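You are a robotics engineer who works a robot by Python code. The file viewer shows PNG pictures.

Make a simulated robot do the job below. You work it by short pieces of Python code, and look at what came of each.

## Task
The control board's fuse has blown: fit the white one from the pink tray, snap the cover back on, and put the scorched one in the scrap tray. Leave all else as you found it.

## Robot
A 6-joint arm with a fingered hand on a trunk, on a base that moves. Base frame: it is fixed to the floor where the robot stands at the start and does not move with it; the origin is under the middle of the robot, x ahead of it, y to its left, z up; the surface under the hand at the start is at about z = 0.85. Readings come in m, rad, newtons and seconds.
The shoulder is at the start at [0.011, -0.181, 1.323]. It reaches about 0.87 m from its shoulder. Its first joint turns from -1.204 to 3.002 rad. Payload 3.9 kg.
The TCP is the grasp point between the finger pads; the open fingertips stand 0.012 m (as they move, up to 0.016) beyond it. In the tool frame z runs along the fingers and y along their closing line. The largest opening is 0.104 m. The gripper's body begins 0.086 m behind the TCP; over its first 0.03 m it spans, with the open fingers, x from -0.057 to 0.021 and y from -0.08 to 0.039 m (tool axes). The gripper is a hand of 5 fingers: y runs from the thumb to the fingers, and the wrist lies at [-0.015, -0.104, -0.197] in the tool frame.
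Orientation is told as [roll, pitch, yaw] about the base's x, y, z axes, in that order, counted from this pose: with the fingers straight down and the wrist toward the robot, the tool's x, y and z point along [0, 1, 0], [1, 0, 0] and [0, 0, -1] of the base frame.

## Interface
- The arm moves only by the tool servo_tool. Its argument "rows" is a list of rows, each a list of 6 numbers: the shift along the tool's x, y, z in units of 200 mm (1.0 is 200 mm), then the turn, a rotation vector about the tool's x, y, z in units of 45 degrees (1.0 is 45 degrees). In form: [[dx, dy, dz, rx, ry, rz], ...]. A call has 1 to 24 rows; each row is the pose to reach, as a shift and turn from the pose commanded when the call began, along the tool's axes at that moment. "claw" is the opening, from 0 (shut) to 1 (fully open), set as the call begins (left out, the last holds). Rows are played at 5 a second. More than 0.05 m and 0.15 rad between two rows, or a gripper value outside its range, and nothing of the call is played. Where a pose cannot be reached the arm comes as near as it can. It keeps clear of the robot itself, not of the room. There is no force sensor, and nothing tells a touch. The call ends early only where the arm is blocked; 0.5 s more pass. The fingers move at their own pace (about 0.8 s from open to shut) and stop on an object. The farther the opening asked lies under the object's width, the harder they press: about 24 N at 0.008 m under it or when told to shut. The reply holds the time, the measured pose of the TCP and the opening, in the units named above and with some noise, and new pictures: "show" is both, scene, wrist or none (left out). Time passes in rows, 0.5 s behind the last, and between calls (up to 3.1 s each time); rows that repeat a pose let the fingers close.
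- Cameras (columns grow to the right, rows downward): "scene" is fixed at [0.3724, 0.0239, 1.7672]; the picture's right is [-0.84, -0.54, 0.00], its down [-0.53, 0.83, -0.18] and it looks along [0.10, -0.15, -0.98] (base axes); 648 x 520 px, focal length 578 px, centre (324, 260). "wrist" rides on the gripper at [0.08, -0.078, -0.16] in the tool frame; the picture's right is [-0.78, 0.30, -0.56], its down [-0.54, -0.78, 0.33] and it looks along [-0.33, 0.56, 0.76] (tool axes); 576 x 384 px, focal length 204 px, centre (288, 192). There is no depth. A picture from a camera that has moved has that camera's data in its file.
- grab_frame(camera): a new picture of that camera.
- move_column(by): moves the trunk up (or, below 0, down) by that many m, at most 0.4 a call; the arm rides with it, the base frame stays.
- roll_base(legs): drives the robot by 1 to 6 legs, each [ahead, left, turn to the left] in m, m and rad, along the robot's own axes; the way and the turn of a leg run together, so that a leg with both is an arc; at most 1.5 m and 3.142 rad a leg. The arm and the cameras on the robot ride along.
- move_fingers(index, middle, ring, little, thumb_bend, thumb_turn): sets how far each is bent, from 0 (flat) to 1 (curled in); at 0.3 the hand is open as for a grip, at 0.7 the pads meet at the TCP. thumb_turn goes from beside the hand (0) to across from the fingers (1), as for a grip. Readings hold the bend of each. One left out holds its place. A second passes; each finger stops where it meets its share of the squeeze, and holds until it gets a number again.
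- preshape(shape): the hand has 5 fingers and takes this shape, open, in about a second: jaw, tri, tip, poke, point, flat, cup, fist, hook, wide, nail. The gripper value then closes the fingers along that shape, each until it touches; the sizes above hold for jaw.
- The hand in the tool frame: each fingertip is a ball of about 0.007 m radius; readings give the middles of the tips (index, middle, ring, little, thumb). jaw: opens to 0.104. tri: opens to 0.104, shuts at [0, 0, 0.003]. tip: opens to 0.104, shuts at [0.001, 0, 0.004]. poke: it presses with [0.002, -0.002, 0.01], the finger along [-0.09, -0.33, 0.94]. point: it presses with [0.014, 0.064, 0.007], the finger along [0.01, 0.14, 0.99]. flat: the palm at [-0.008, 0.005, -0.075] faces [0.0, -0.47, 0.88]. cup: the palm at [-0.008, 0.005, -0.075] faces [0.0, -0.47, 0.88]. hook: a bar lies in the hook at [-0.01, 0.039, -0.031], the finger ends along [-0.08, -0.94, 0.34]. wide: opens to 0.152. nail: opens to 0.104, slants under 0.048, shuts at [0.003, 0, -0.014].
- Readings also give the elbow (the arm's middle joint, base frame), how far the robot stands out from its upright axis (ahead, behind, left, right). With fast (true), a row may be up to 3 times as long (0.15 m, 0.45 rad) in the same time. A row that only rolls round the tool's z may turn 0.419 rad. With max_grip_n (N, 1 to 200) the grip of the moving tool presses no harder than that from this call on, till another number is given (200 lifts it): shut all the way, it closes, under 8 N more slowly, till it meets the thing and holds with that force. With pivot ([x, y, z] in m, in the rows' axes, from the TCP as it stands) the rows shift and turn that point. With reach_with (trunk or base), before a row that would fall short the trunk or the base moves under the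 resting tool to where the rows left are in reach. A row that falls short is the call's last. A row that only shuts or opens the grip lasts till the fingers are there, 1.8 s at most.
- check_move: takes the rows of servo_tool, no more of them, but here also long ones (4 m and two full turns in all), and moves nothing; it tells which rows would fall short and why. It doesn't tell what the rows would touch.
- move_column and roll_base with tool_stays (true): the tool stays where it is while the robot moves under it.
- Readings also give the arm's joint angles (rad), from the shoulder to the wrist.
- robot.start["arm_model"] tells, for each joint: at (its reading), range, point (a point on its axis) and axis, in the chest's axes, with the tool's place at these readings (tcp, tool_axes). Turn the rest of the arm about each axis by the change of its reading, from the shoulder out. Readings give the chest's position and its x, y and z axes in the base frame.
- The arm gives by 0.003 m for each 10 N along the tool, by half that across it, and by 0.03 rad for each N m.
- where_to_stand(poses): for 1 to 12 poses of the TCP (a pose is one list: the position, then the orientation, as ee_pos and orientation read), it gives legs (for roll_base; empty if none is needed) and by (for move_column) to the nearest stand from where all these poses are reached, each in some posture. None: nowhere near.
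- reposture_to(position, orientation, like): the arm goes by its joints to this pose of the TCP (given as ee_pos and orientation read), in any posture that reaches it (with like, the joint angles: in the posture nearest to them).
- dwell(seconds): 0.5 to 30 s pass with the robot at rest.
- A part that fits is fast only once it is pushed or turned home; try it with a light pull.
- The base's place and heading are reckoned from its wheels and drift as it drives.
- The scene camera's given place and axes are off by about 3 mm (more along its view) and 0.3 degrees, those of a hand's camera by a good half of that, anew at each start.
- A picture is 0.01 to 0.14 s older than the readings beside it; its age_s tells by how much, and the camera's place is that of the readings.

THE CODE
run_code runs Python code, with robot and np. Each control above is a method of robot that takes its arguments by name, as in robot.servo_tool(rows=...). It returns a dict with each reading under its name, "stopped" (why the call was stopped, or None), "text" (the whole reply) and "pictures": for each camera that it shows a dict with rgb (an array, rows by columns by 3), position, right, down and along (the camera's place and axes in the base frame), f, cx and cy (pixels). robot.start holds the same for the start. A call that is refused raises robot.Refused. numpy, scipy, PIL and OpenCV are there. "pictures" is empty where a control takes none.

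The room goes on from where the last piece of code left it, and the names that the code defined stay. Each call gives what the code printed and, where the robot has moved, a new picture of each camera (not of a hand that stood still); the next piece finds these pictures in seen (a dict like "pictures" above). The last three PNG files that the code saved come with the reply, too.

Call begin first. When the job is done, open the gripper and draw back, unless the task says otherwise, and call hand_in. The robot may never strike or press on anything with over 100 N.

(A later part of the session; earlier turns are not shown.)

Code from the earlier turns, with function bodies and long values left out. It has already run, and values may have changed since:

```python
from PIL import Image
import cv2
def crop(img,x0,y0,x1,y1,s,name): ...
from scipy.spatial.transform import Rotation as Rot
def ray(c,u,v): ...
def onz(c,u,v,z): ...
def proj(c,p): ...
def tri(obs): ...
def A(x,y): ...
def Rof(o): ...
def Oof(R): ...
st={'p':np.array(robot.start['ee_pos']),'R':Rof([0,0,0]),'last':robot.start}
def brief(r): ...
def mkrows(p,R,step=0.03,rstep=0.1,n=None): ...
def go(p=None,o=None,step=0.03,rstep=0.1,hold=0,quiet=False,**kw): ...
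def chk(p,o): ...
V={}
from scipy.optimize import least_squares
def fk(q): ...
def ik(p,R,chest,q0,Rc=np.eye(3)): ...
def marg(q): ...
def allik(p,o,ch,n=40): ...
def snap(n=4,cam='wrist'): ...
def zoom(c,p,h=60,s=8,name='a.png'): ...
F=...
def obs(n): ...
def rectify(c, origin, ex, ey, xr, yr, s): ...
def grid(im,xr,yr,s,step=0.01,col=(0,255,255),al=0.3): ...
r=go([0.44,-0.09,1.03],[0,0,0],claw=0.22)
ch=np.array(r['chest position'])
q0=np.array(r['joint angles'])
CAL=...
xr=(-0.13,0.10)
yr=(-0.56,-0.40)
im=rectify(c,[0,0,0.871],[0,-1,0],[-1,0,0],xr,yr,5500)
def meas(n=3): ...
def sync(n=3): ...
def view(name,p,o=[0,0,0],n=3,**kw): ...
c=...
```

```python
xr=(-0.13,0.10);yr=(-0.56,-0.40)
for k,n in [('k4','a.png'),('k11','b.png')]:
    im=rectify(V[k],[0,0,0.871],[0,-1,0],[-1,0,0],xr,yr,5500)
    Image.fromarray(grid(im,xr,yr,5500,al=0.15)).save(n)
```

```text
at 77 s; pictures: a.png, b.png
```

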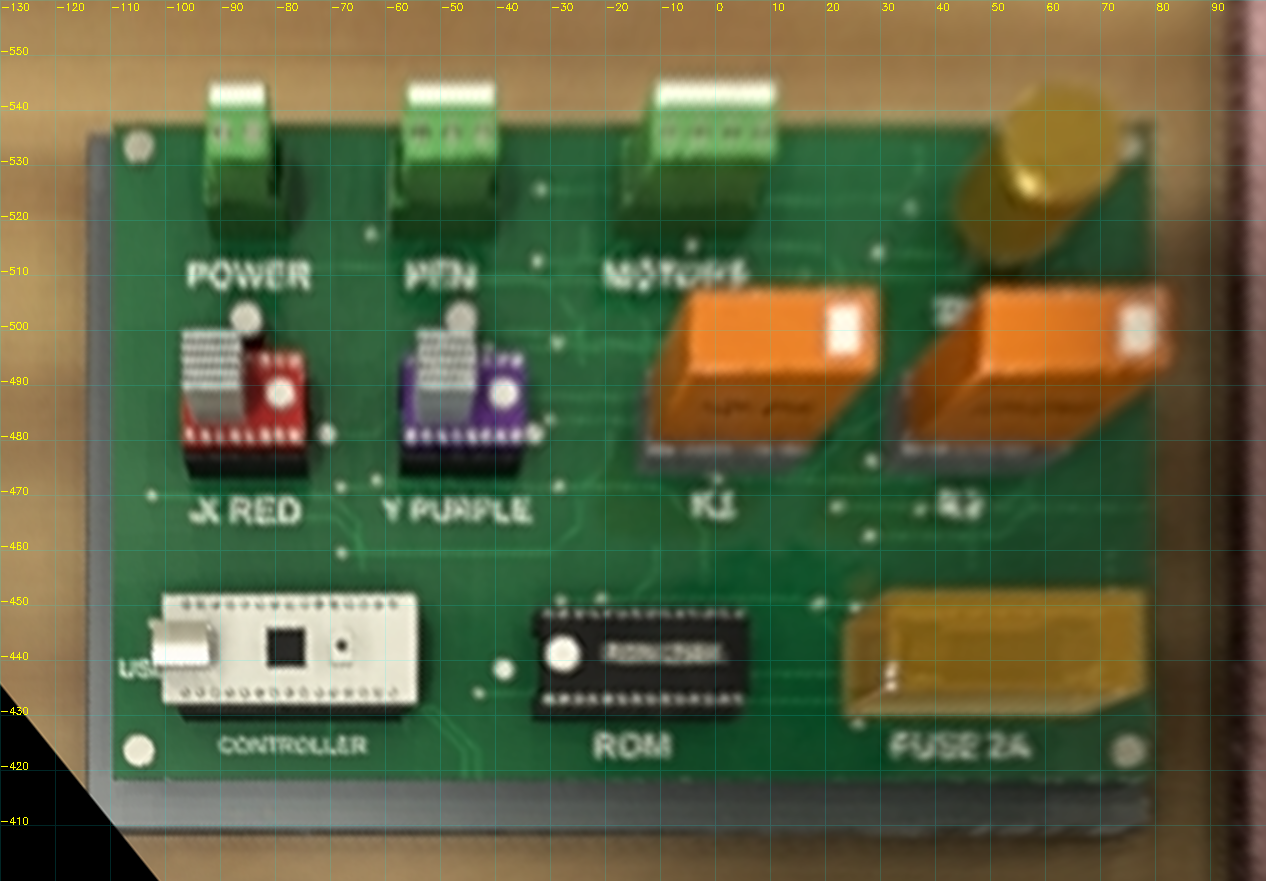

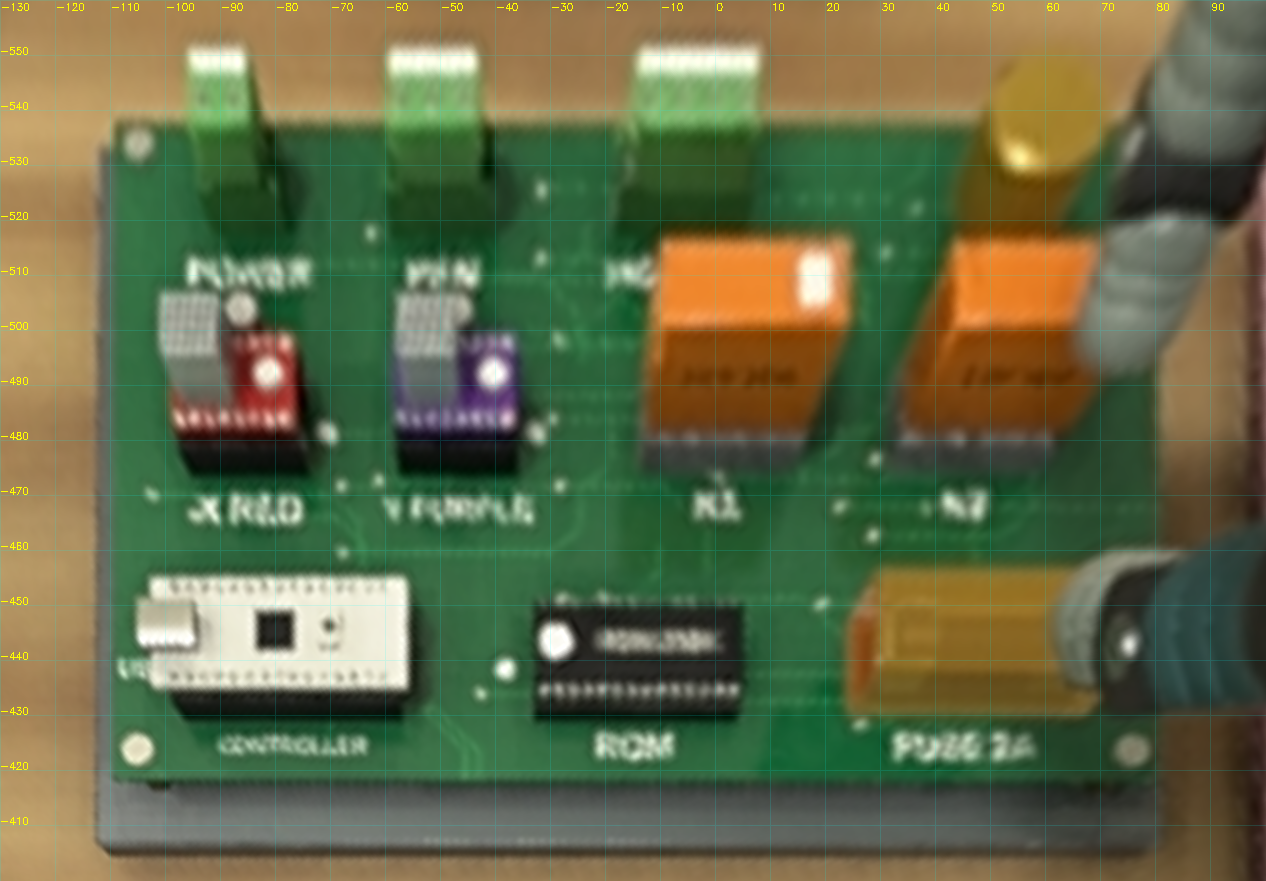

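```python
# name: (ref view, X,Y at plane .871, halfw, halfh (mm), z guess)
FD={'sNR':('c2',74.8,-422.5,4,4,.872),'sFR':('c2',74.7,-532.5,4,4,.872),'FUSE':('c2',40,-423,10,3.5,.871),'2A':('c2',53,-423,6,3.5,.871),'ROM':('c2',-15,-423,9,3.5,.871),
'K1':('c2',0,-467,6,3.5,.871),'K2':('c2',44,-467,6,3.5,.871),'A':('c2',22.3,-467,3,3,.871),'B':('c2',27.8,-461.5,3,3,.871),'C':('c2',18.7,-449.3,3,3,.871),
'PURP':('c2',-47,-466,15,3.5,.871),'POWER':('c2',-85,-509,13,3.5,.871),'PEN':('c2',-50,-509,9,3.5,.871),'MOT':('c2',-12,-509,10,3.5,.871),
'd1':('c2',-68,-458.5,3,3,.871),'d2':('c2',-28.5,-470.5,3,3,.871),'d3':('c2',-32,-524.7,3,3,.871),'d4':('c2',-32.3,-511.5,3,3,.871),'d5':('c2',29.5,-512.5,3,3,.871),'d6':('c2',-28.7,-497,3,3,.871),
'd7':('k4',-38.5,-438.3,3,3,.871),'d8':('k4',-43,-434,2.5,2.5,.871),'RED':('k4',-85,-467,12,3.5,.871),'CTRL':('k4',-77,-424.5,15,3,.871),'sNL':('k4',-104.8,-423.5,4,4,.872),'sFL':('k4',-104.8,-533.3,4,4,.872),'d9':('k4',-102.3,-470,3,3,.871),
'mK1':('c2',3.3,-491,5,5.5,.9037),'mK2':('c2',56.3,-491,5,5.5,.9037),'romdot':('c2',-33,-438,4,4,.881),'chip':('k4',-78,-442.3,5,5,.883),'rdot':('k4',-79,-488.5,3.5,3.5,.883),'pdot':('k4',-38.5,-488.5,3.5,3.5,.883)}
SC=5000
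def gray(c):
    if 'g' not in c: c['g']=np.dstack([c['rgb'].min(2).astype(np.float32)*.5+c['rgb'].mean(2).astype(np.float32)*.5])[...,0]
    return c['g']
def patch(c,p,hw,hh):
    cc=dict(c);cc['rgb']=gray(c)
    nw=int(round(hw*SC/1000));nh=int(round(hh*SC/1000))
    return rectify(cc,p,[0,-1,0],[-1,0,0],(-nw/SC,(nw-.01)/SC),(-nh/SC,(nh-.01)/SC),SC)
FP={};FT={}
for n,(k,X,Y,hw,hh,z) in FD.items():
    u,v=proj(V[k],[-Y/1000,-X/1000,.871]);FP[n]=onz(V[k],u,v,z);FT[n]=cv2.GaussianBlur(patch(V[k],FP[n],hw,hh),(0,0),1.5)
def track(c,srch=4,thr=0.78):
    out={}
    for n in FD:
        hw,hh=FD[n][3:5];uv=proj(c,FP[n])
        if not(6<uv[0]<c['rgb'].shape[1]-6 and 6<uv[1]<c['rgb'].shape[0]-6): continue
        im=patch(c,FP[n],hw+srch,hh+srch);m=cv2.matchTemplate(im,FT[n],cv2.TM_CCOEFF_NORMED)
        j,i=np.unravel_index(m.argmax(),m.shape)
        if m[j,i]<thr or i in(0,m.shape[1]-1) or j in(0,m.shape[0]-1): continue
        di=.5*(m[j,i-1]-m[j,i+1])/(m[j,i-1]-2*m[j,i]+m[j,i+1]);dj=.5*(m[j-1,i]-m[j+1,i])/(m[j-1,i]-2*m[j,i]+m[j+1,i])
        dX=(i+di-(m.shape[1]-1)/2)/SC;dY=(j+dj-(m.shape[0]-1)/2)/SC
        out[n]=proj(c,FP[n]+[-dY,-dX,0])
    return out
def camR(c):
    M=np.array([c['right'],c['down'],c['along']]).T;U,_,Vt=np.linalg.svd(M);return U@Vt
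keys=['c2','c3','c4']+['k%d'%i for i in range(12)]
# nominal mount
tm=np.mean([Rof(V[k]['o']).T@(V[k]['position']-V[k]['p']) for k in keys],0)
Rm=Rot.from_matrix([Rof(V[k]['o']).T@camR(V[k]) for k in keys]).mean().as_matrix()
print(tm,Rm.T)
def toolpose(c):
    R1=Rof(c['o']);R2=camR(c)@Rm.T;R=Rot.from_matrix([R1,R2]).mean().as_matrix()
    return .5*(c['p']+c['position']-R2@tm),R
TR={k:track(V[k]) for k in keys};print({k:len(TR[k]) for k in keys})
names=list(FD)
def bundle():
    TP={k:toolpose(V[k]) for k in keys}
    def unpack(x): return x[:6],x[6],x[7:7+3*len(names)].reshape(-1,3),x[7+3*len(names):].reshape(-1,6)
    def res(x):
        m,df,Pp,D=unpack(x);out=[]
        for i,k in enumerate(keys):
            p,R=TP[k];R=Rot.from_rotvec(D[i,3:]).as_matrix()@R;p=p+D[i,:3]
            Rc=R@Rot.from_rotvec(m[3:]).as_matrix()@Rm;pc=p+R@(tm+m[:3])
            ii=[names.index(n) for n in TR[k]];q=(Pp[ii]-pc)@Rc
            out.append(((q[:,:2]/q[:,2:]*(203.6+df)+[288,192]-np.array(list(TR[k].values())))/0.15).ravel())
        out.append((D/np.array([.0005]*3+[.0015]*3)).ravel());out.append(m/np.array([.002]*3+[.003]*3));out.append([df/0.05])
        return np.concatenate(out)
    x0=np.r_[np.zeros(7),np.array([FP[n] for n in names]).ravel(),np.zeros(6*len(keys))]
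    s=least_squares(res,x0,loss='soft_l1',f_scale=2,x_scale='jac')
    cov=np.linalg.inv(s.jac.T@s.jac)
    return unpack(s.x),s,np.sqrt(np.diag(cov))
(m,df,Pp,D),s,sd=bundle()
print('mount',m,sd[:6],df);print(D*1000)
nob=sum(len(TR[k]) for k in keys)*2;print('median px',np.median(np.abs(s.fun[:nob]))*.15,np.sort(np.abs(s.fun[:nob]))[-10:]*.15)
for n,p in zip(names,Pp): print(n,p,sum(n in TR[k] for k in keys))
```

```text
[ 0.0805 -0.0782 -0.1594] [[-0.7762  0.2957 -0.5568]
 [-0.5345 -0.7769  0.3326]
 [-0.3342  0.5558  0.7612]]
{'c2': 27, 'c3': 23, 'c4': 30, 'k0': 33, 'k1': 32, 'k2': 33, 'k3': 33, 'k4': 33, 'k5': 33, 'k6': 33, 'k7': 33, 'k8': 32, 'k9': 31, 'k10': 28, 'k11': 30}
mount [-0.0001  0.0002 -0.     -0.0012  0.0001  0.0002] [0.0005 0.0005 0.0008 0.0012 0.0013 0.0019] 0.002276902562132327
[[ 0.8246 -0.4654  0.3502  0.2812  0.0014 -1.0006]
 [ 0.4772  0.394   0.0478  0.118  -0.9847 -0.4888]
 [-0.4099  0.2639 -0.0041  1.2198 -1.2936 -0.1883]
 [ 0.4121 -0.0757  0.0989 -0.1809 -1.6447  0.3451]
 [ 0.3676 -0.6986 -0.343  -0.8442  0.4396  0.1496]
 [-0.3659 -0.301  -0.0294  0.2979 -0.6414 -0.3901]
 [ 0.5442  0.1372 -0.1658 -0.8604  0.0407 -0.5311]
 [-0.4469  0.3356  0.525   0.3579  0.3186 -0.582 ]
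 [-0.7126 -0.5677  0.3629 -0.4384  0.9243 -0.8999]
 [-0.0908  0.297  -0.5905  0.5859  0.1345  0.2003]
 [ 0.4242  0.1331  0.39    0.4543  1.0239  1.1008]
 [-0.3102 -0.1246 -0.5804  0.2319  0.8729  0.2581]
 [ 0.0342  0.142   0.0947 -0.7109  0.3985 -0.0256]
 [-0.2605  0.3352 -0.0838 -0.1336  0.0667  0.3604]
 [-0.3682  0.0248 -0.1258 -0.0509  0.1357  1.24  ]]
median px 0.03552076101154 [0.2422 0.2428 0.2493 0.2822 0.283  0.2996 0.3032 0.3962 1.2197 4.7873]
sNR [ 0.4239 -0.0748  0.8717] 15
sFR [ 0.5339 -0.0748  0.8714] 14
FUSE [ 0.4244 -0.0399  0.8708] 15
2A [ 0.4244 -0.053   0.8708] 15
ROM [0.4246 0.0153 0.871 ] 15
K1 [0.4686 0.0002 0.871 ] 15
K2 [ 0.4686 -0.044   0.8708] 15
A [ 0.4687 -0.0222  0.8706] 15
B [ 0.4631 -0.0278  0.871 ] 15
C [ 0.4508 -0.0186  0.871 ] 15
PURP [0.4676 0.0473 0.8709] 15
POWER [0.5108 0.0855 0.871 ] 15
PEN [0.5109 0.0503 0.8709] 14
MOT [0.5109 0.0123 0.8708] 11
d1 [0.4601 0.0684 0.8709] 14
d2 [0.4722 0.0288 0.8709] 15
d3 [0.5265 0.0322 0.8709] 15
d4 [0.5134 0.0326 0.8708] 14
d5 [ 0.5144 -0.0293  0.8711] 14
d6 [0.4988 0.029  0.8707] 13
d7 [0.4386 0.0389 0.8712] 14
d8 [0.4343 0.0434 0.871 ] 15
RED [0.4675 0.0856 0.871 ] 13
CTRL [0.4248 0.0776 0.8708] 11
sNL [0.4236 0.1053 0.8718] 12
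sFL [0.5335 0.1053 0.8718] 12
d9 [0.4705 0.103  0.8709] 12
mK1 [ 0.4818 -0.0088  0.9041] 15
mK2 [ 0.4817 -0.0537  0.904 ] 14
romdot [0.4388 0.03   0.8806] 15
chip [0.4388 0.0778 0.8841] 12
rdot [0.4816 0.0787 0.8852] 15
pdot [0.4817 0.0408 0.8852] 15
at 77 s; pictures: none, as the robot has not moved
```

```python
for n,p in zip(names,Pp): FP[n]=p.copy()
tm=tm+m[:3];Rm=Rot.from_rotvec(m[3:]).as_matrix()@Rm
def setcam(c,pc,Rc):
    c['position']=pc;c['right'],c['down'],c['along']=Rc.T
def locate(c,verbose=False):
    if 'nom' not in c: c['nom']=(c['position'].copy(),camR(c))
    for it in range(2):
        T=track(c,srch=4 if it==0 else 2)
        if len(T)<6: print('few marks',len(T));c['tp']=c['position']-camR(c)@Rm.T@tm;c['tR']=camR(c)@Rm.T;c['n']=len(T);return c
        X=np.array([FP[n] for n in T]);U=np.array(list(T.values()));p0,Rc0=c['nom']
        def res(x):
            q=(X-p0-x[:3])@(Rot.from_rotvec(x[3:]).as_matrix()@Rc0)
            return np.r_[((q[:,:2]/q[:,2:]*c['f']+[c['cx'],c['cy']]-U)/0.08).ravel(),x/np.array([.003]*3+[.005]*3)]
        s=least_squares(res,np.zeros(6),loss='cauchy',f_scale=2,x_scale='jac')
        setcam(c,p0+s.x[:3],Rot.from_rotvec(s.x[3:]).as_matrix()@Rc0)
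    c['tR']=camR(c)@Rm.T;c['tp']=c['position']-c['tR']@tm;c['n']=len(T)
    if verbose: print('located n=%d med=%.2fpx'%(len(T),np.median(np.abs(s.fun[:-6]))*.08),'tcp',c['tp'],'ori',Oof(c['tR']))
    return c
for k in keys+['c1']: locate(V[k])
for k in keys: print(k,(V[k]['tp']-V[k]['p'])*1000)
for n in F:
    p,res=tri(obs(n));print(n,p,np.round(np.array(res).ravel(),1))
def boxedges(cen,size,R=np.eye(3)):
    cs=np.array([[x,y,z] for x in(-.5,.5) for y in(-.5,.5) for z in(-.5,.5)])*size
    cs=cs@R.T+cen
    return [(cs[i],cs[j]) for i in range(8) for j in range(i+1,8) if bin(i^j).count('1')==1]
def overlay(c,cen,edges=[],pts=[],h=32,s=9,col=(0,255,255),circ=[]):
    u,v=proj(c,cen);x0=int(u-h);y0=int(v-h)
    im=np.array(Image.fromarray(c['rgb']).crop((x0,y0,x0+2*h,y0+2*h)).resize((2*h*s,2*h*s),Image.BICUBIC))
    f=lambda p:tuple(int(round(a*16-8)) for a in (proj(c,p)-[x0,y0])*s)
    ov=im.copy()
    for a,b in edges: cv2.line(ov,f(a),f(b),col,1,cv2.LINE_AA,4)
    for p in pts: cv2.circle(ov,f(p),32,(255,0,0),-1,cv2.LINE_AA,4)
    for p,rad in circ:
        rr=rad*c['f']/((np.array(p)-c['position'])@c['along'])*s;cv2.circle(ov,f(p),int(rr*16),(255,0,255),1,cv2.LINE_AA,4)
    return cv2.addWeighted(ov,.7,im,.3,0)
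COV=np.array([0.4388,-0.0447,0.8797]);CS=np.array([0.0165,0.0425,0.017])
E=boxedges(COV,CS)
ims=[overlay(V[k],COV,E,h=36,s=6) for k in ['c2','c3','c4','k2','k4','k6']]
Image.fromarray(np.vstack([np.hstack(ims[:3]),np.hstack(ims[3:])])).save('a.png')
```

```text
c2 [ 0.6526 -0.9884  0.2072]
c3 [ 0.2487  0.4321 -0.9243]
c4 [-0.2577  1.3041 -0.0758]
k0 [-0.097  -0.2162  0.6741]
k1 [ 0.3483 -0.3483 -0.1226]
k2 [-0.3223 -0.1492 -0.1635]
k3 [ 1.0911 -0.7623 -0.1295]
k4 [-0.5654  0.2148  0.5027]
k5 [-0.7332 -0.2477 -0.421 ]
k6 [-0.5616  0.2506 -1.1096]
k7 [0.5923 0.0537 1.1077]
k8 [-0.1256  0.2453 -1.2178]
k9 [ 0.9123 -0.2769  0.372 ]
k10 [-0.1698  0.8298  0.4493]
k11 [-0.7444 -0.6219  0.2466]
screw [ 0.4237 -0.0747  0.8713] [-0.1  0.  -0.1 -0.   0.1 -0.   0.2  0. ]
A [ 0.4685 -0.022   0.8708] [-0.1  0.1 -0.  -0.1  0.1 -0.1  0.1  0.1]
B [ 0.463  -0.0278  0.8709] [ 0.   0.  -0.   0.   0.   0.  -0.1 -0. ]
C [ 0.4508 -0.0185  0.8707] [ 0.1 -0.  -0.1 -0.   0.   0.1]
D [ 0.4285 -0.0257  0.871 ] [ 0.1 -0.1 -0.2 -0.1 -0.  -0.1 -0.   0.2]
K2 [ 0.4818 -0.0538  0.9037] [-0.1  0.1 -0.1 -0.1 -0.   0.3  0.1 -0.2]
tFL [ 0.447  -0.0234  0.8876] [ 0.3  0.1 -0.2 -0.   0.2  0.3 -0.2 -0.3]
tFR [ 0.447  -0.0662  0.8878] [-0.1  0.1 -0.   0.2  0.3  0.1 -0.1 -0.3]
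tNR [ 0.4297 -0.065   0.8898] [-0.3  0.1 -0.7 -0.6  0.8  0.4]
bNR [ 0.4302 -0.0661  0.8717] [-0.  -0.1 -0.1 -0.1  0.1  0.1]
bNL [ 0.4308 -0.0235  0.8705] [-0.   0.1  0.1 -0.4 -0.   0.2]
base [ 0.4118 -0.0869  0.855 ] [-0.5 -0.9 -0.5  0.4  0.8  0.3]
at 77 s; pictures: a.png
```

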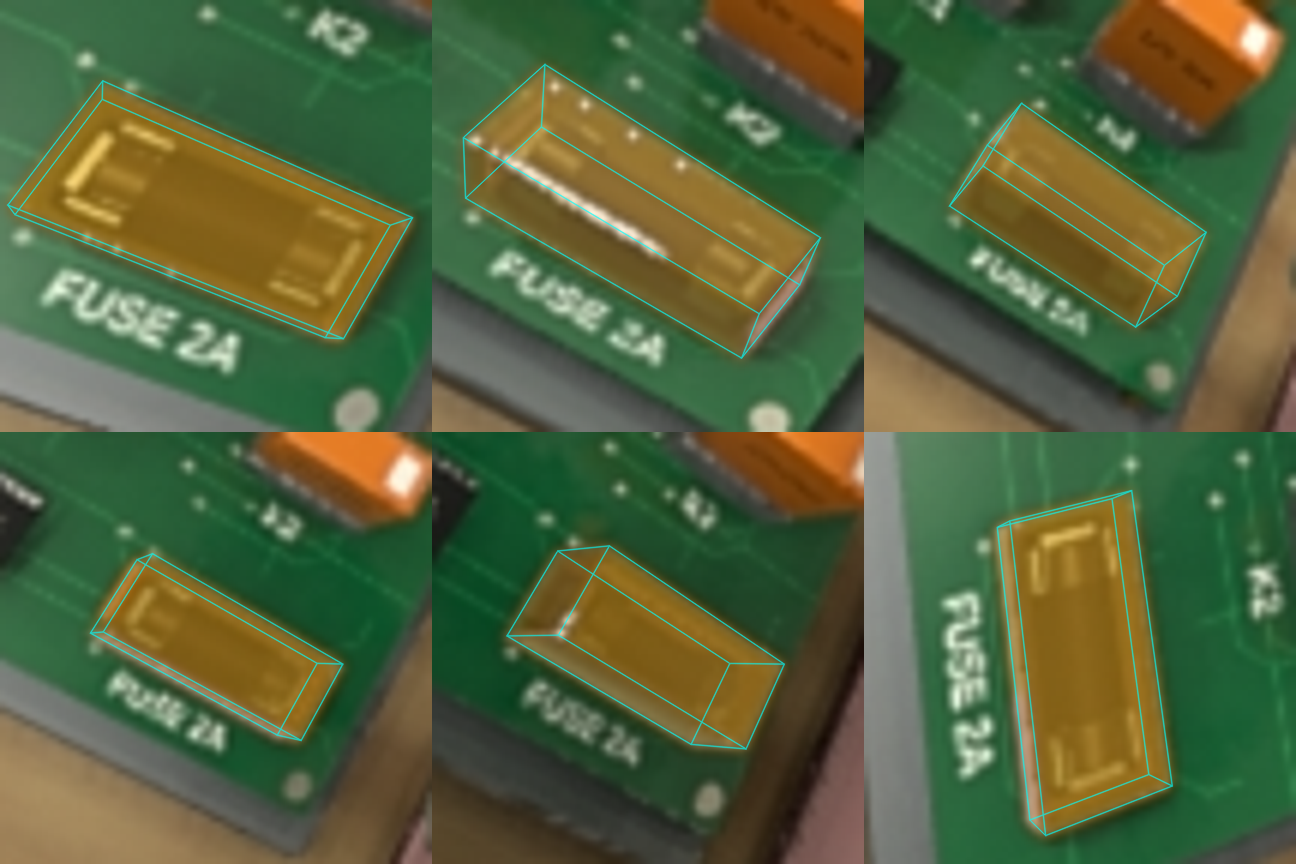

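```python
def look(name=None,n=3,verbose=True,settle=True):
    if settle: st['last']=robot.dwell(seconds=0.5)
    r=st['last'];c=snap(n);c['p']=np.array(r['ee_pos']);c['o']=np.array(r['orientation']);c['tips']=np.array(r['fingertips']);c['gap']=r['finger_gap']
    locate(c,verbose)
    c['ti']=c['tp']+c['tR']@c['tips'][0];c['tt']=c['tp']+c['tR']@c['tips'][4]
    if verbose: print('  index',c['ti'],'thumb',c['tt'],'mid',(c['ti']+c['tt'])/2,'gap',c['gap'])
    if name: V[name]=c
    st['c']=c
    return c
def vsync(c): st['p']=c['tp'].copy();st['R']=c['tR'].copy()
def vgo(p,o,it=3,tol=0.0004,**kw):
    for i in range(it):
        go(p,o,hold=1,quiet=True,**kw);c=look(verbose=False);vsync(c)
        e=c['tp']-p;eo=Oof(c['tR'])-o
        print('  err mm',e*1000,'mrad',eo*1000,'n',c['n'])
        if np.abs(e).max()<tol and np.abs(eo).max()<0.006: break
    return c
OG=np.array([0,-0.12,0.002])
def tcp_for(mid,o,off=[0,0,0.0036]): return np.array(mid)-Rof(o)@np.array(off)
PG=tcp_for([0.4388,-0.0447,0.882],OG);print(PG)
vsync(V['k11'])
c=vgo(PG+[0,0,0.03],OG,claw=0.21)
c=look('h1')
def tipsov(c,cen,edges=[],**kw): return overlay(c,cen,edges,circ=[(c['ti'],0.007),(c['tt'],0.007)],**kw)
Image.fromarray(tipsov(c,c['tp']-[0,0,0.015],E,h=50,s=9)).save('a.png')
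```

```text
[ 0.4384 -0.0447  0.8856]
  err mm [0.0097 0.5441 0.2283] mrad [ 0.1501  3.9576 -0.5083] n 29
  err mm [0.0306 0.5057 0.3197] mrad [-0.1931  3.5467 -0.6167] n 29
  err mm [ 0.4339 -0.4839 -0.0548] mrad [-0.5268 -7.5178  8.4123] n 29
located n=29 med=0.03px tcp [ 0.4388 -0.0453  0.9155] ori [-0.0006 -0.1274  0.0105]
  index [ 0.4576 -0.0454  0.9131] thumb [ 0.4197 -0.045   0.9099] mid [ 0.4387 -0.0452  0.9115] gap 0.022
at 81 s; pictures: scene, wrist, a.png
```

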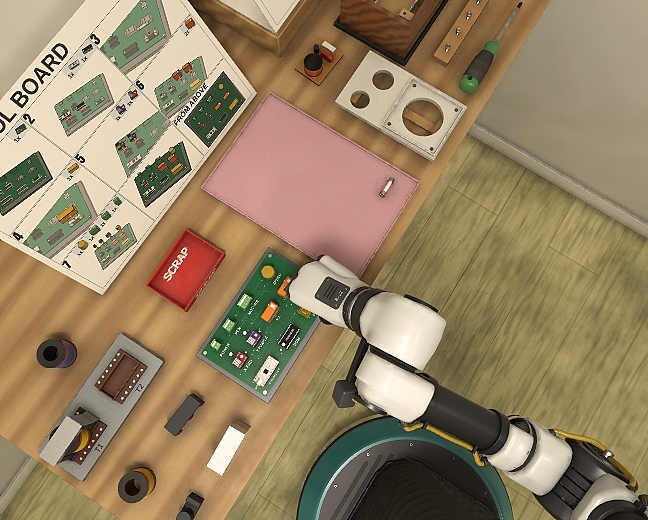

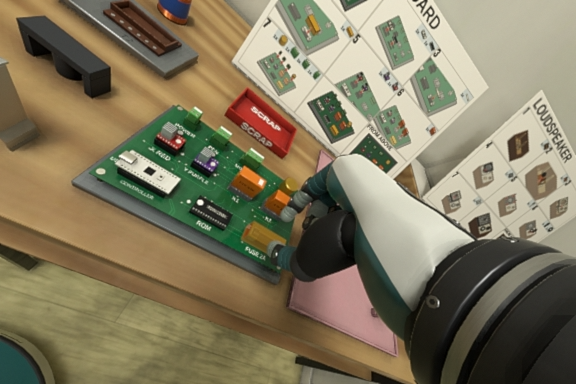

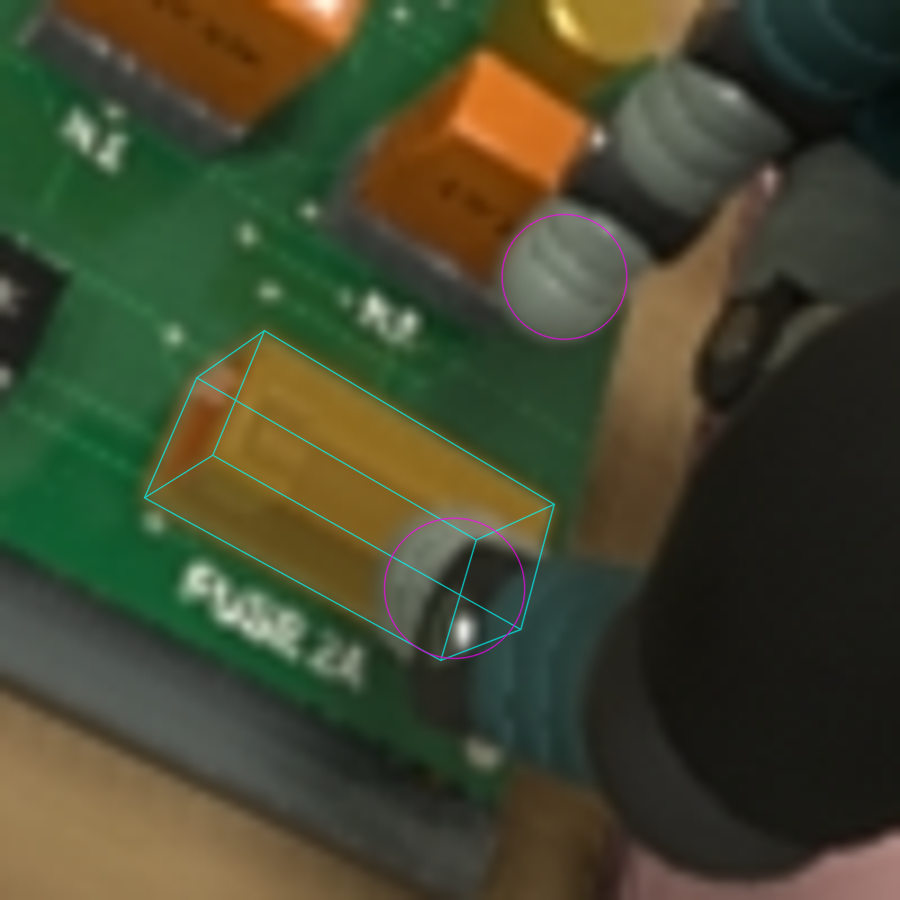

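```python
vsync(c)
go(PG+[0,0,0.012],OG,step=0.006,hold=1);c=look()
im1=tipsov(c,COV,E,h=45,s=7)
go(PG,OG,step=0.004,hold=1);c=look('g0')
im2=tipsov(c,COV,E,h=45,s=7)
Image.fromarray(np.hstack([im1,im2])).save('a.png')
```

```text
t 82.1 pos [ 0.4381 -0.0451  0.8964] ori [-0.006 -0.121  0.002] gap 0.022 stopped None | cmd [ 0.4384 -0.0447  0.8976] [ 0.    -0.12   0.002]
located n=28 med=0.04px tcp [ 0.4377 -0.0445  0.8973] ori [-0.0049 -0.1208  0.0019]
  index [ 0.4565 -0.0448  0.8948] thumb [ 0.4186 -0.044   0.8919] mid [ 0.4375 -0.0444  0.8934] gap 0.022
t 83.6 pos [ 0.4382 -0.0453  0.8863] ori [-0.006 -0.121  0.002] gap 0.0221 stopped None | cmd [ 0.4384 -0.0447  0.8856] [ 0.    -0.12   0.002]
located n=26 med=0.04px tcp [ 0.438  -0.0442  0.885 ] ori [-0.005  -0.12    0.0018]
  index [ 0.4569 -0.0444  0.8825] thumb [ 0.4189 -0.0437  0.8796] mid [ 0.4379 -0.0441  0.881 ] gap 0.0221
at 84 s; pictures: scene, wrist, a.png
```

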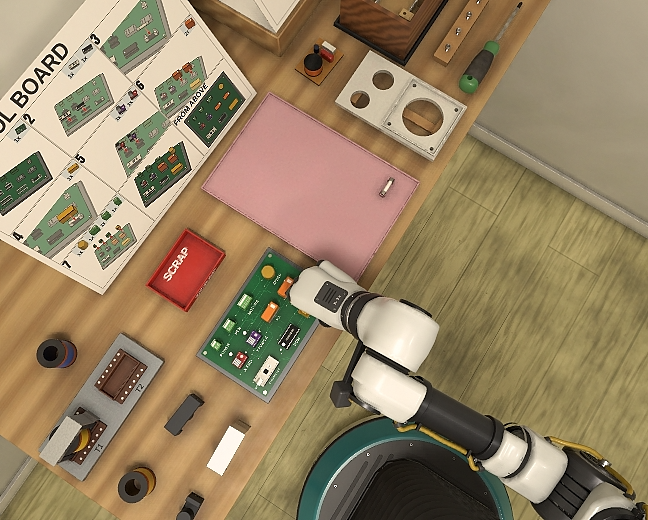

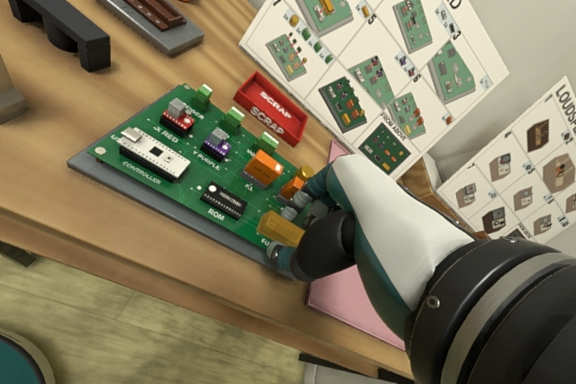

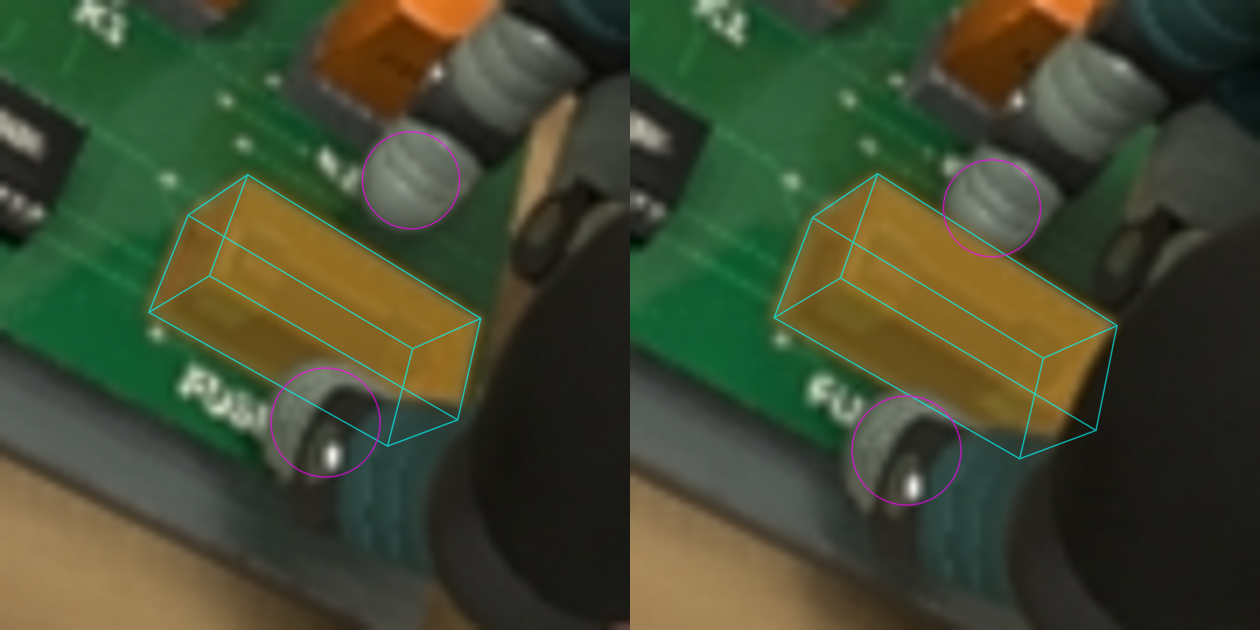

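```python
go(st['p']+[0.0008,-0.0004,0.001],hold=1);c=look()
r=go(hold=5,claw=0.0,max_grip_n=15);print(r['text'])
c=look('g1')
Image.fromarray(tipsov(c,COV,E,h=45,s=9)).save('a.png')
```

```text
t 84.6 pos [ 0.4391 -0.0433  0.8861] ori [-0.005 -0.12   0.002] gap 0.0221 stopped None | cmd [ 0.4392 -0.0451  0.8866] [ 0.    -0.12   0.002]
located n=25 med=0.05px tcp [ 0.439  -0.0445  0.8869] ori [-0.0057 -0.1204  0.0021]
  index [ 0.4579 -0.0448  0.8845] thumb [ 0.4199 -0.0441  0.8815] mid [ 0.4389 -0.0445  0.883 ] gap 0.0221
t 87.0 pos [ 0.4388 -0.0433  0.8856] ori [-0.004 -0.119  0.001] gap 0.0119 stopped None | cmd [ 0.4392 -0.0451  0.8866] [ 0.    -0.12   0.002]
time_s: 87.0
ee_pos: [0.4388, -0.0433, 0.8856]
orientation: [-0.004, -0.119, 0.001]
finger_gap: 0.0119
shape: tip
bend: [0.66, 1.0, 1.0, 1.0, 0.65, 1.0]
fingertips: [[0.0014, 0.0125, 0.0042], [-0.0081, -0.0027, -0.0576], [-0.0245, -0.0059, -0.0638], [-0.037, -0.0059, -0.0705], [0.0004, -0.0141, 0.0033]]
joint angles: [0.002, 0.258, 0.0, 1.894, 0.201, -1.119, 0.086]
elbow: [0.013, -0.0101, 1.0044]
joints allow a turn about the tool's z of: [2.269, -1.92]
trunk travel left (down, up): [-0.424, 0.033]
robot x, y, heading: [-0.029, 0.2537, -0.004]
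stands out: [0.504, 0.297, 0.287, 0.36]
chest position: [-0.0591, 0.2505, 1.322]
chest axes: [[1.0, -0.0013, -0.0041], [0.0013, 1.0, 0.0026], [0.0041, -0.0026, 1.0]]
located n=25 med=0.03px tcp [ 0.4388 -0.0447  0.8864] ori [-0.0051 -0.1187  0.0016]
  index [ 0.4517 -0.0433  0.8837] thumb [ 0.4252 -0.0443  0.8815] mid [ 0.4384 -0.0438  0.8826] gap 0.0119
at 88 s; pictures: scene, wrist, a.png
```

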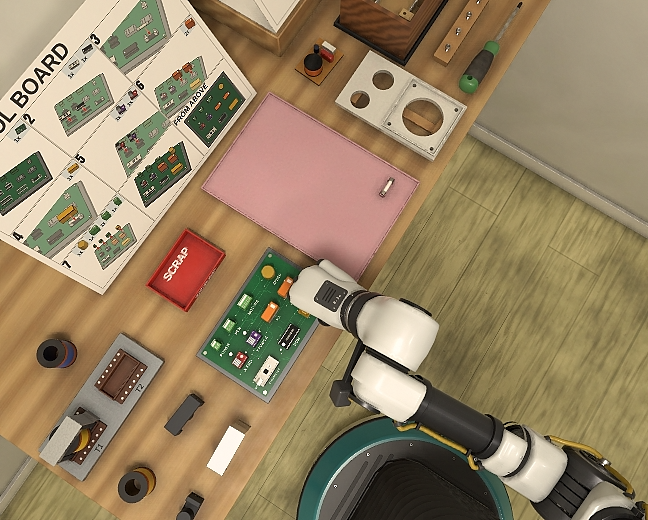

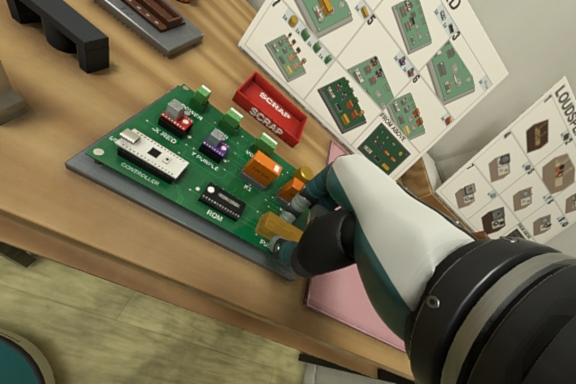

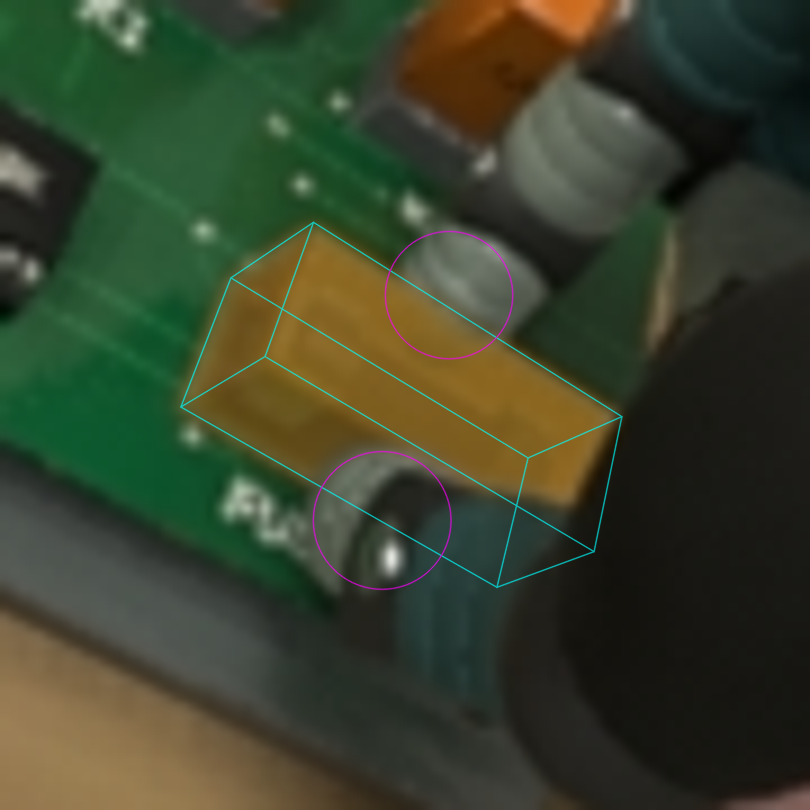

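```python
G1=V['g1'];COV_T=(G1['tR'].T@(COV-G1['tp']),G1['tR'].T.copy())
def heldcov(c): return c['tp']+c['tR']@COV_T[0],c['tR']@COV_T[1]
r=go(st['p']+[0,0,0.006],step=0.001,hold=1);c=look('g2')
p,R=heldcov(c)
Image.fromarray(np.hstack([tipsov(c,COV,boxedges(p,CS,R),h=45,s=7),overlay(c,COV,h=45,s=7)])).save('a.png')
```

```text
t 89.1 pos [ 0.4374 -0.0445  0.8924] ori [-0.002 -0.119 -0.001] gap 0.0118 stopped None | cmd [ 0.4392 -0.0451  0.8926] [ 0.    -0.12   0.002]
located n=27 med=0.04px tcp [ 0.438  -0.045   0.8924] ori [-0.0038 -0.1177  0.0011]
  index [ 0.4509 -0.0436  0.8897] thumb [ 0.4244 -0.0446  0.8874] mid [ 0.4377 -0.0441  0.8885] gap 0.0112
at 90 s; pictures: scene, wrist, a.png
```

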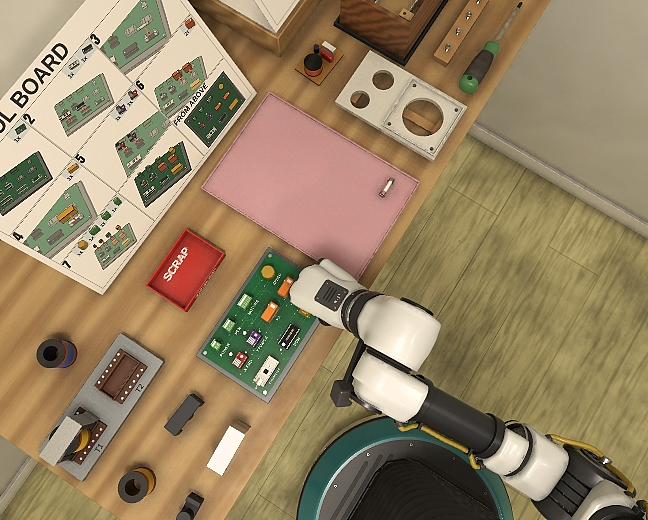

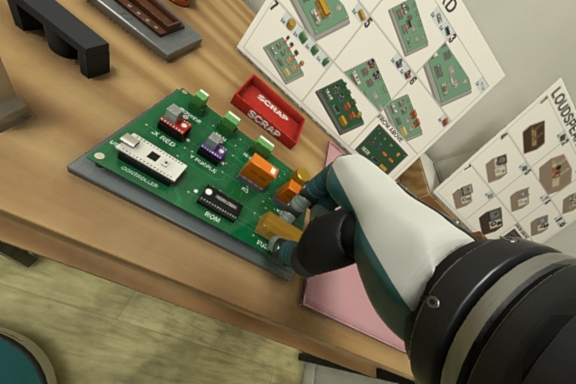

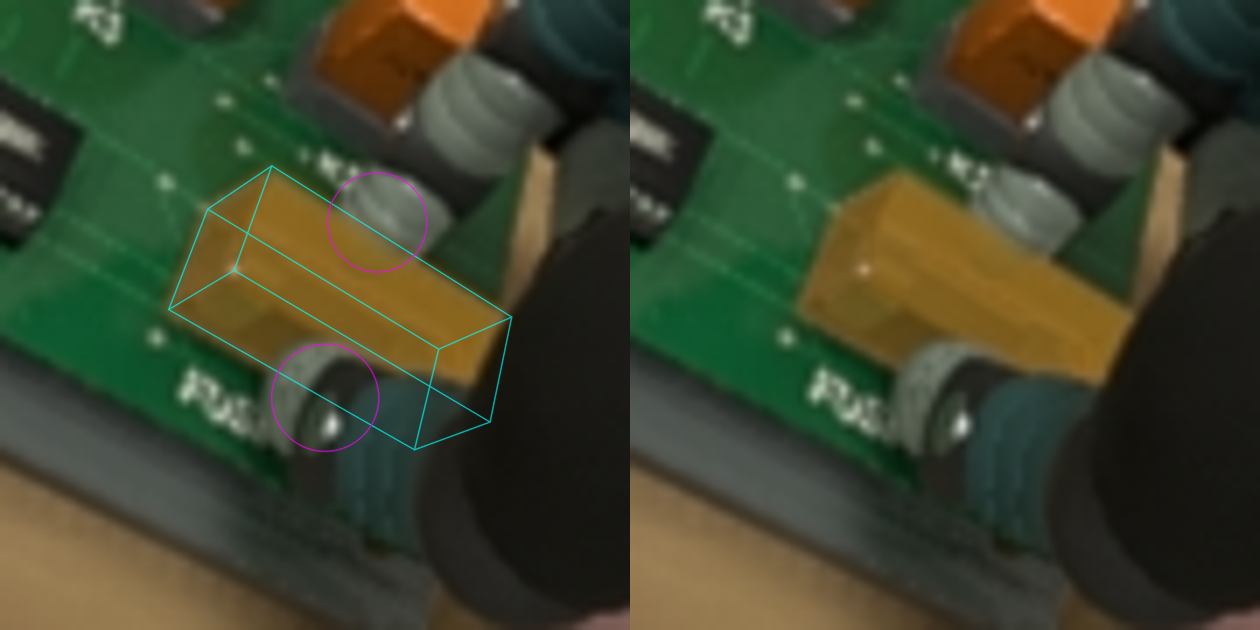

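```python
r=go(st['p']+[0.0005,0,0.016],step=0.003,hold=0)
r=go(st['p']+[0,0,0.02],step=0.008,hold=1);c=look('g3')
p,R=heldcov(c);im1=tipsov(c,p,boxedges(p,CS,R),h=45,s=7)
vsync(c)
r=go([0.47,-0.15,0.925],OG,step=0.015,hold=1);c=look('g4')
p,R=heldcov(c);im2=tipsov(c,p,boxedges(p,CS,R),h=45,s=7)
Image.fromarray(np.hstack([im1,im2])).save('a.png')
zoom(c,COV,h=40,s=12,name='b.png')
```

```text
t 91.1 pos [ 0.439  -0.0455  0.9083] ori [-0.002 -0.119 -0.001] gap 0.0111 stopped None | cmd [ 0.4397 -0.0451  0.9086] [ 0.    -0.12   0.002]
t 92.0 pos [ 0.4388 -0.0446  0.9285] ori [-0.002 -0.119 -0.001] gap 0.0111 stopped None | cmd [ 0.4397 -0.0451  0.9286] [ 0.    -0.12   0.002]
located n=30 med=0.05px tcp [ 0.4389 -0.0444  0.9292] ori [-0.0034 -0.1184  0.0014]
  index [ 0.4518 -0.043   0.9265] thumb [ 0.4258 -0.0433  0.9238] mid [ 0.4388 -0.0432  0.9251] gap 0.0111
t 94.7 pos [ 0.4713 -0.1483  0.925 ] ori [-0.002 -0.117  0.001] gap 0.0112 stopped None | cmd [ 0.47  -0.15   0.925] [ 0.    -0.12   0.002]
located n=24 med=0.04px tcp [ 0.4698 -0.1494  0.9249] ori [-0.0045 -0.1178  0.0011]
  index [ 0.4827 -0.148   0.9222] thumb [ 0.4564 -0.1477  0.92  ] mid [ 0.4696 -0.1478  0.9211] gap 0.0112
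b.png origin 104 177 scale 12
at 95 s; pictures: scene, wrist, a.png, b.png
```

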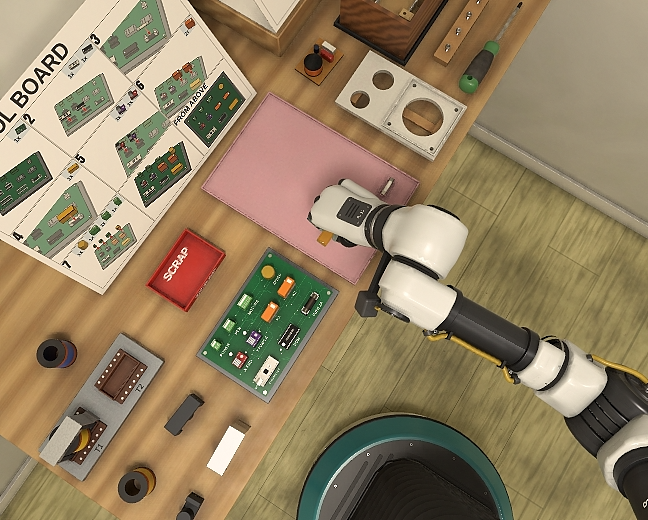

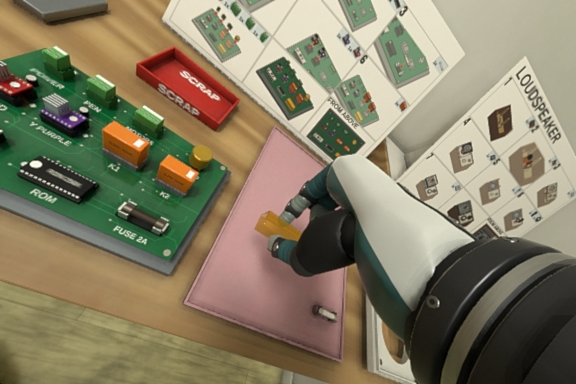

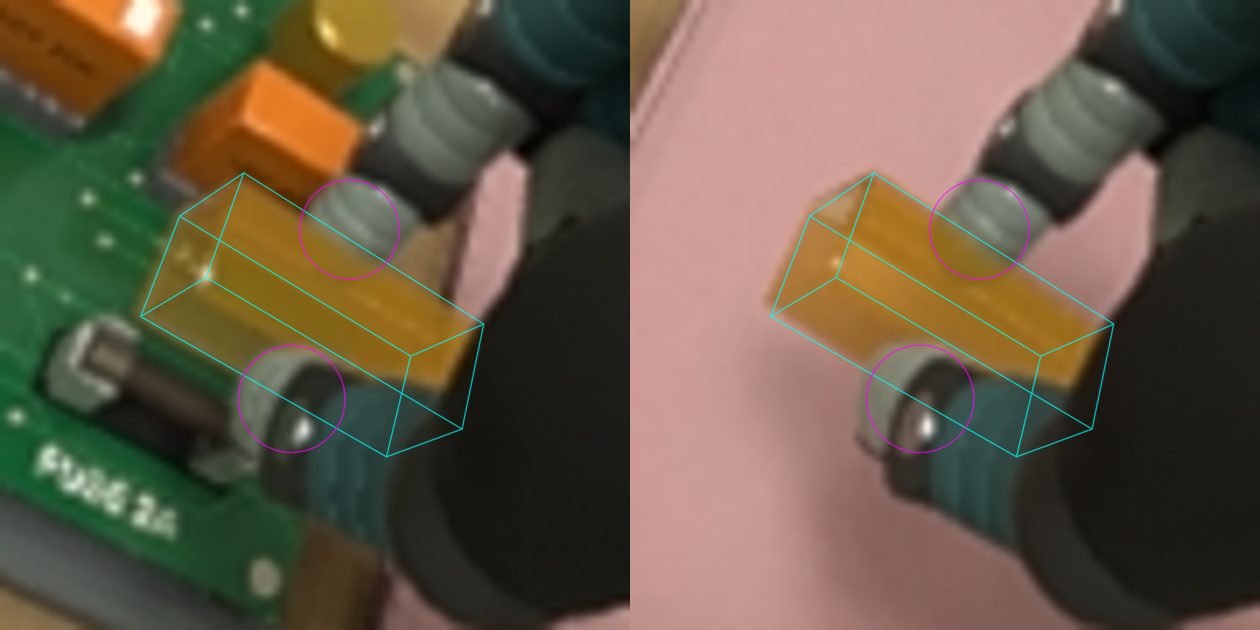

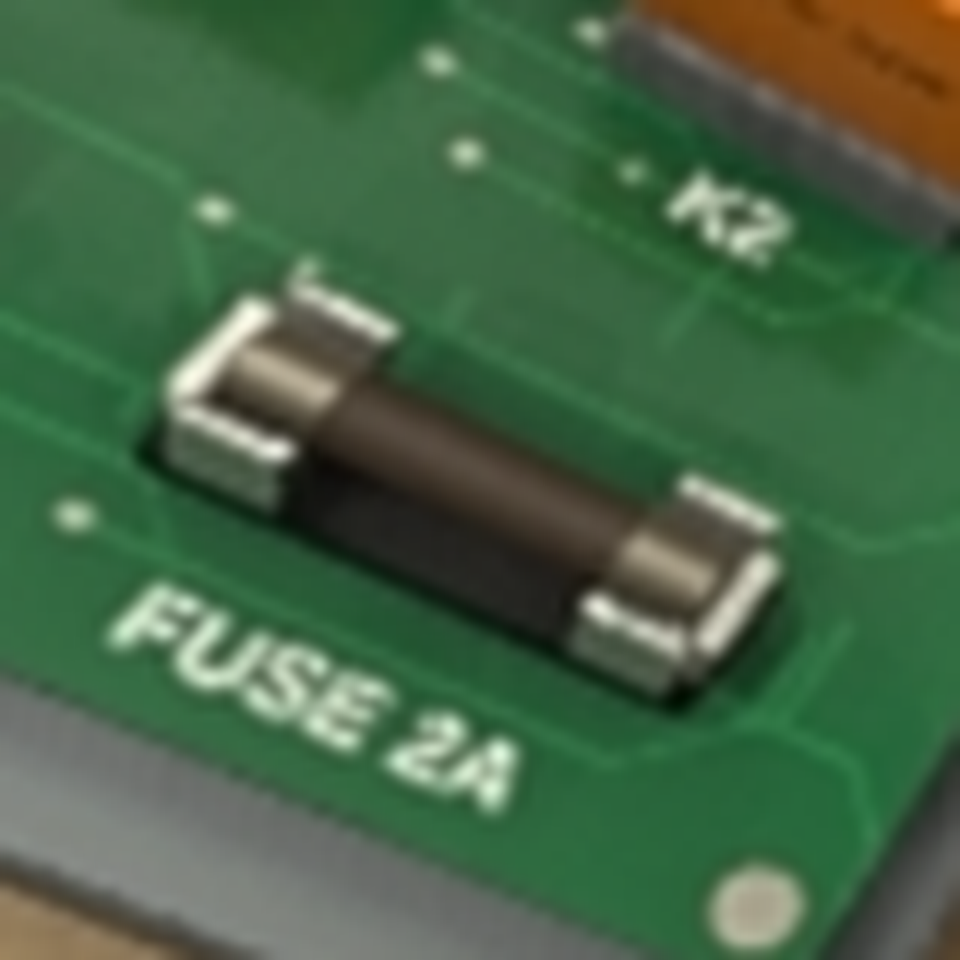

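```python
def sweep(ka,kb,cen,hw,hh,zs):
    out=[]
    for z in zs:
        a=rectify(V[ka],[cen[0],cen[1],z],[0,-1,0],[-1,0,0],(-hw,hw),(-hh,hh),2000).astype(np.float32).mean(2)
        b=rectify(V[kb],[cen[0],cen[1],z],[0,-1,0],[-1,0,0],(-hw,hw),(-hh,hh),2000).astype(np.float32).mean(2)
        a-=cv2.GaussianBlur(a,(0,0),12);b-=cv2.GaussianBlur(b,(0,0),12)
        out.append(np.corrcoef(a.ravel(),b.ravel())[0,1])
    i=int(np.argmax(out));return round(zs[i],4),round(out[i],3)
zs=np.arange(0.84,0.865,0.00025)
for ka,kb in [('c2','c4'),('k2','k1'),('c3','k5'),('k0','c3')]:
    print(ka,kb,'table',sweep(ka,kb,[0.385,0.0],0.03,0.012,zs),'scrap',sweep(ka,kb,[0.655,0.014],0.03,0.008,zs))
ims=[]
for k in ['c2','c3','g4','k10']:
    xr=(0.09,0.15);yr=(-0.44,-0.38)
    ims.append(grid(rectify(V[k],[0,0,0.852],[0,-1,0],[-1,0,0],xr,yr,9000),xr,yr,9000,al=.2))
Image.fromarray(np.vstack([np.hstack(ims[:2]),np.hstack(ims[2:])])).save('a.png')
ims=[]
for k in ['c2','k11','g4','k4']:
    xr=(0.245,0.325);yr=(-0.47,-0.39)
    ims.append(grid(rectify(V[k],[0,0,0.855],[0,-1,0],[-1,0,0],xr,yr,7000),xr,yr,7000,al=.2))
Image.fromarray(np.vstack([np.hstack(ims[:2]),np.hstack(ims[2:])])).save('b.png')
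```

```text
c2 c4 table (np.float64(0.8477), np.float64(0.333)) scrap (np.float64(0.852), np.float64(0.923))
k2 k1 table (np.float64(0.8445), np.float64(0.829)) scrap (np.float64(0.8512), np.float64(0.937))
c3 k5 table (np.float64(0.8422), np.float64(0.897)) scrap (np.float64(0.8515), np.float64(0.961))
k0 c3 table (np.float64(0.8425), np.float64(0.885)) scrap (np.float64(0.8512), np.float64(0.973))
at 95 s; pictures: a.png, b.png
```

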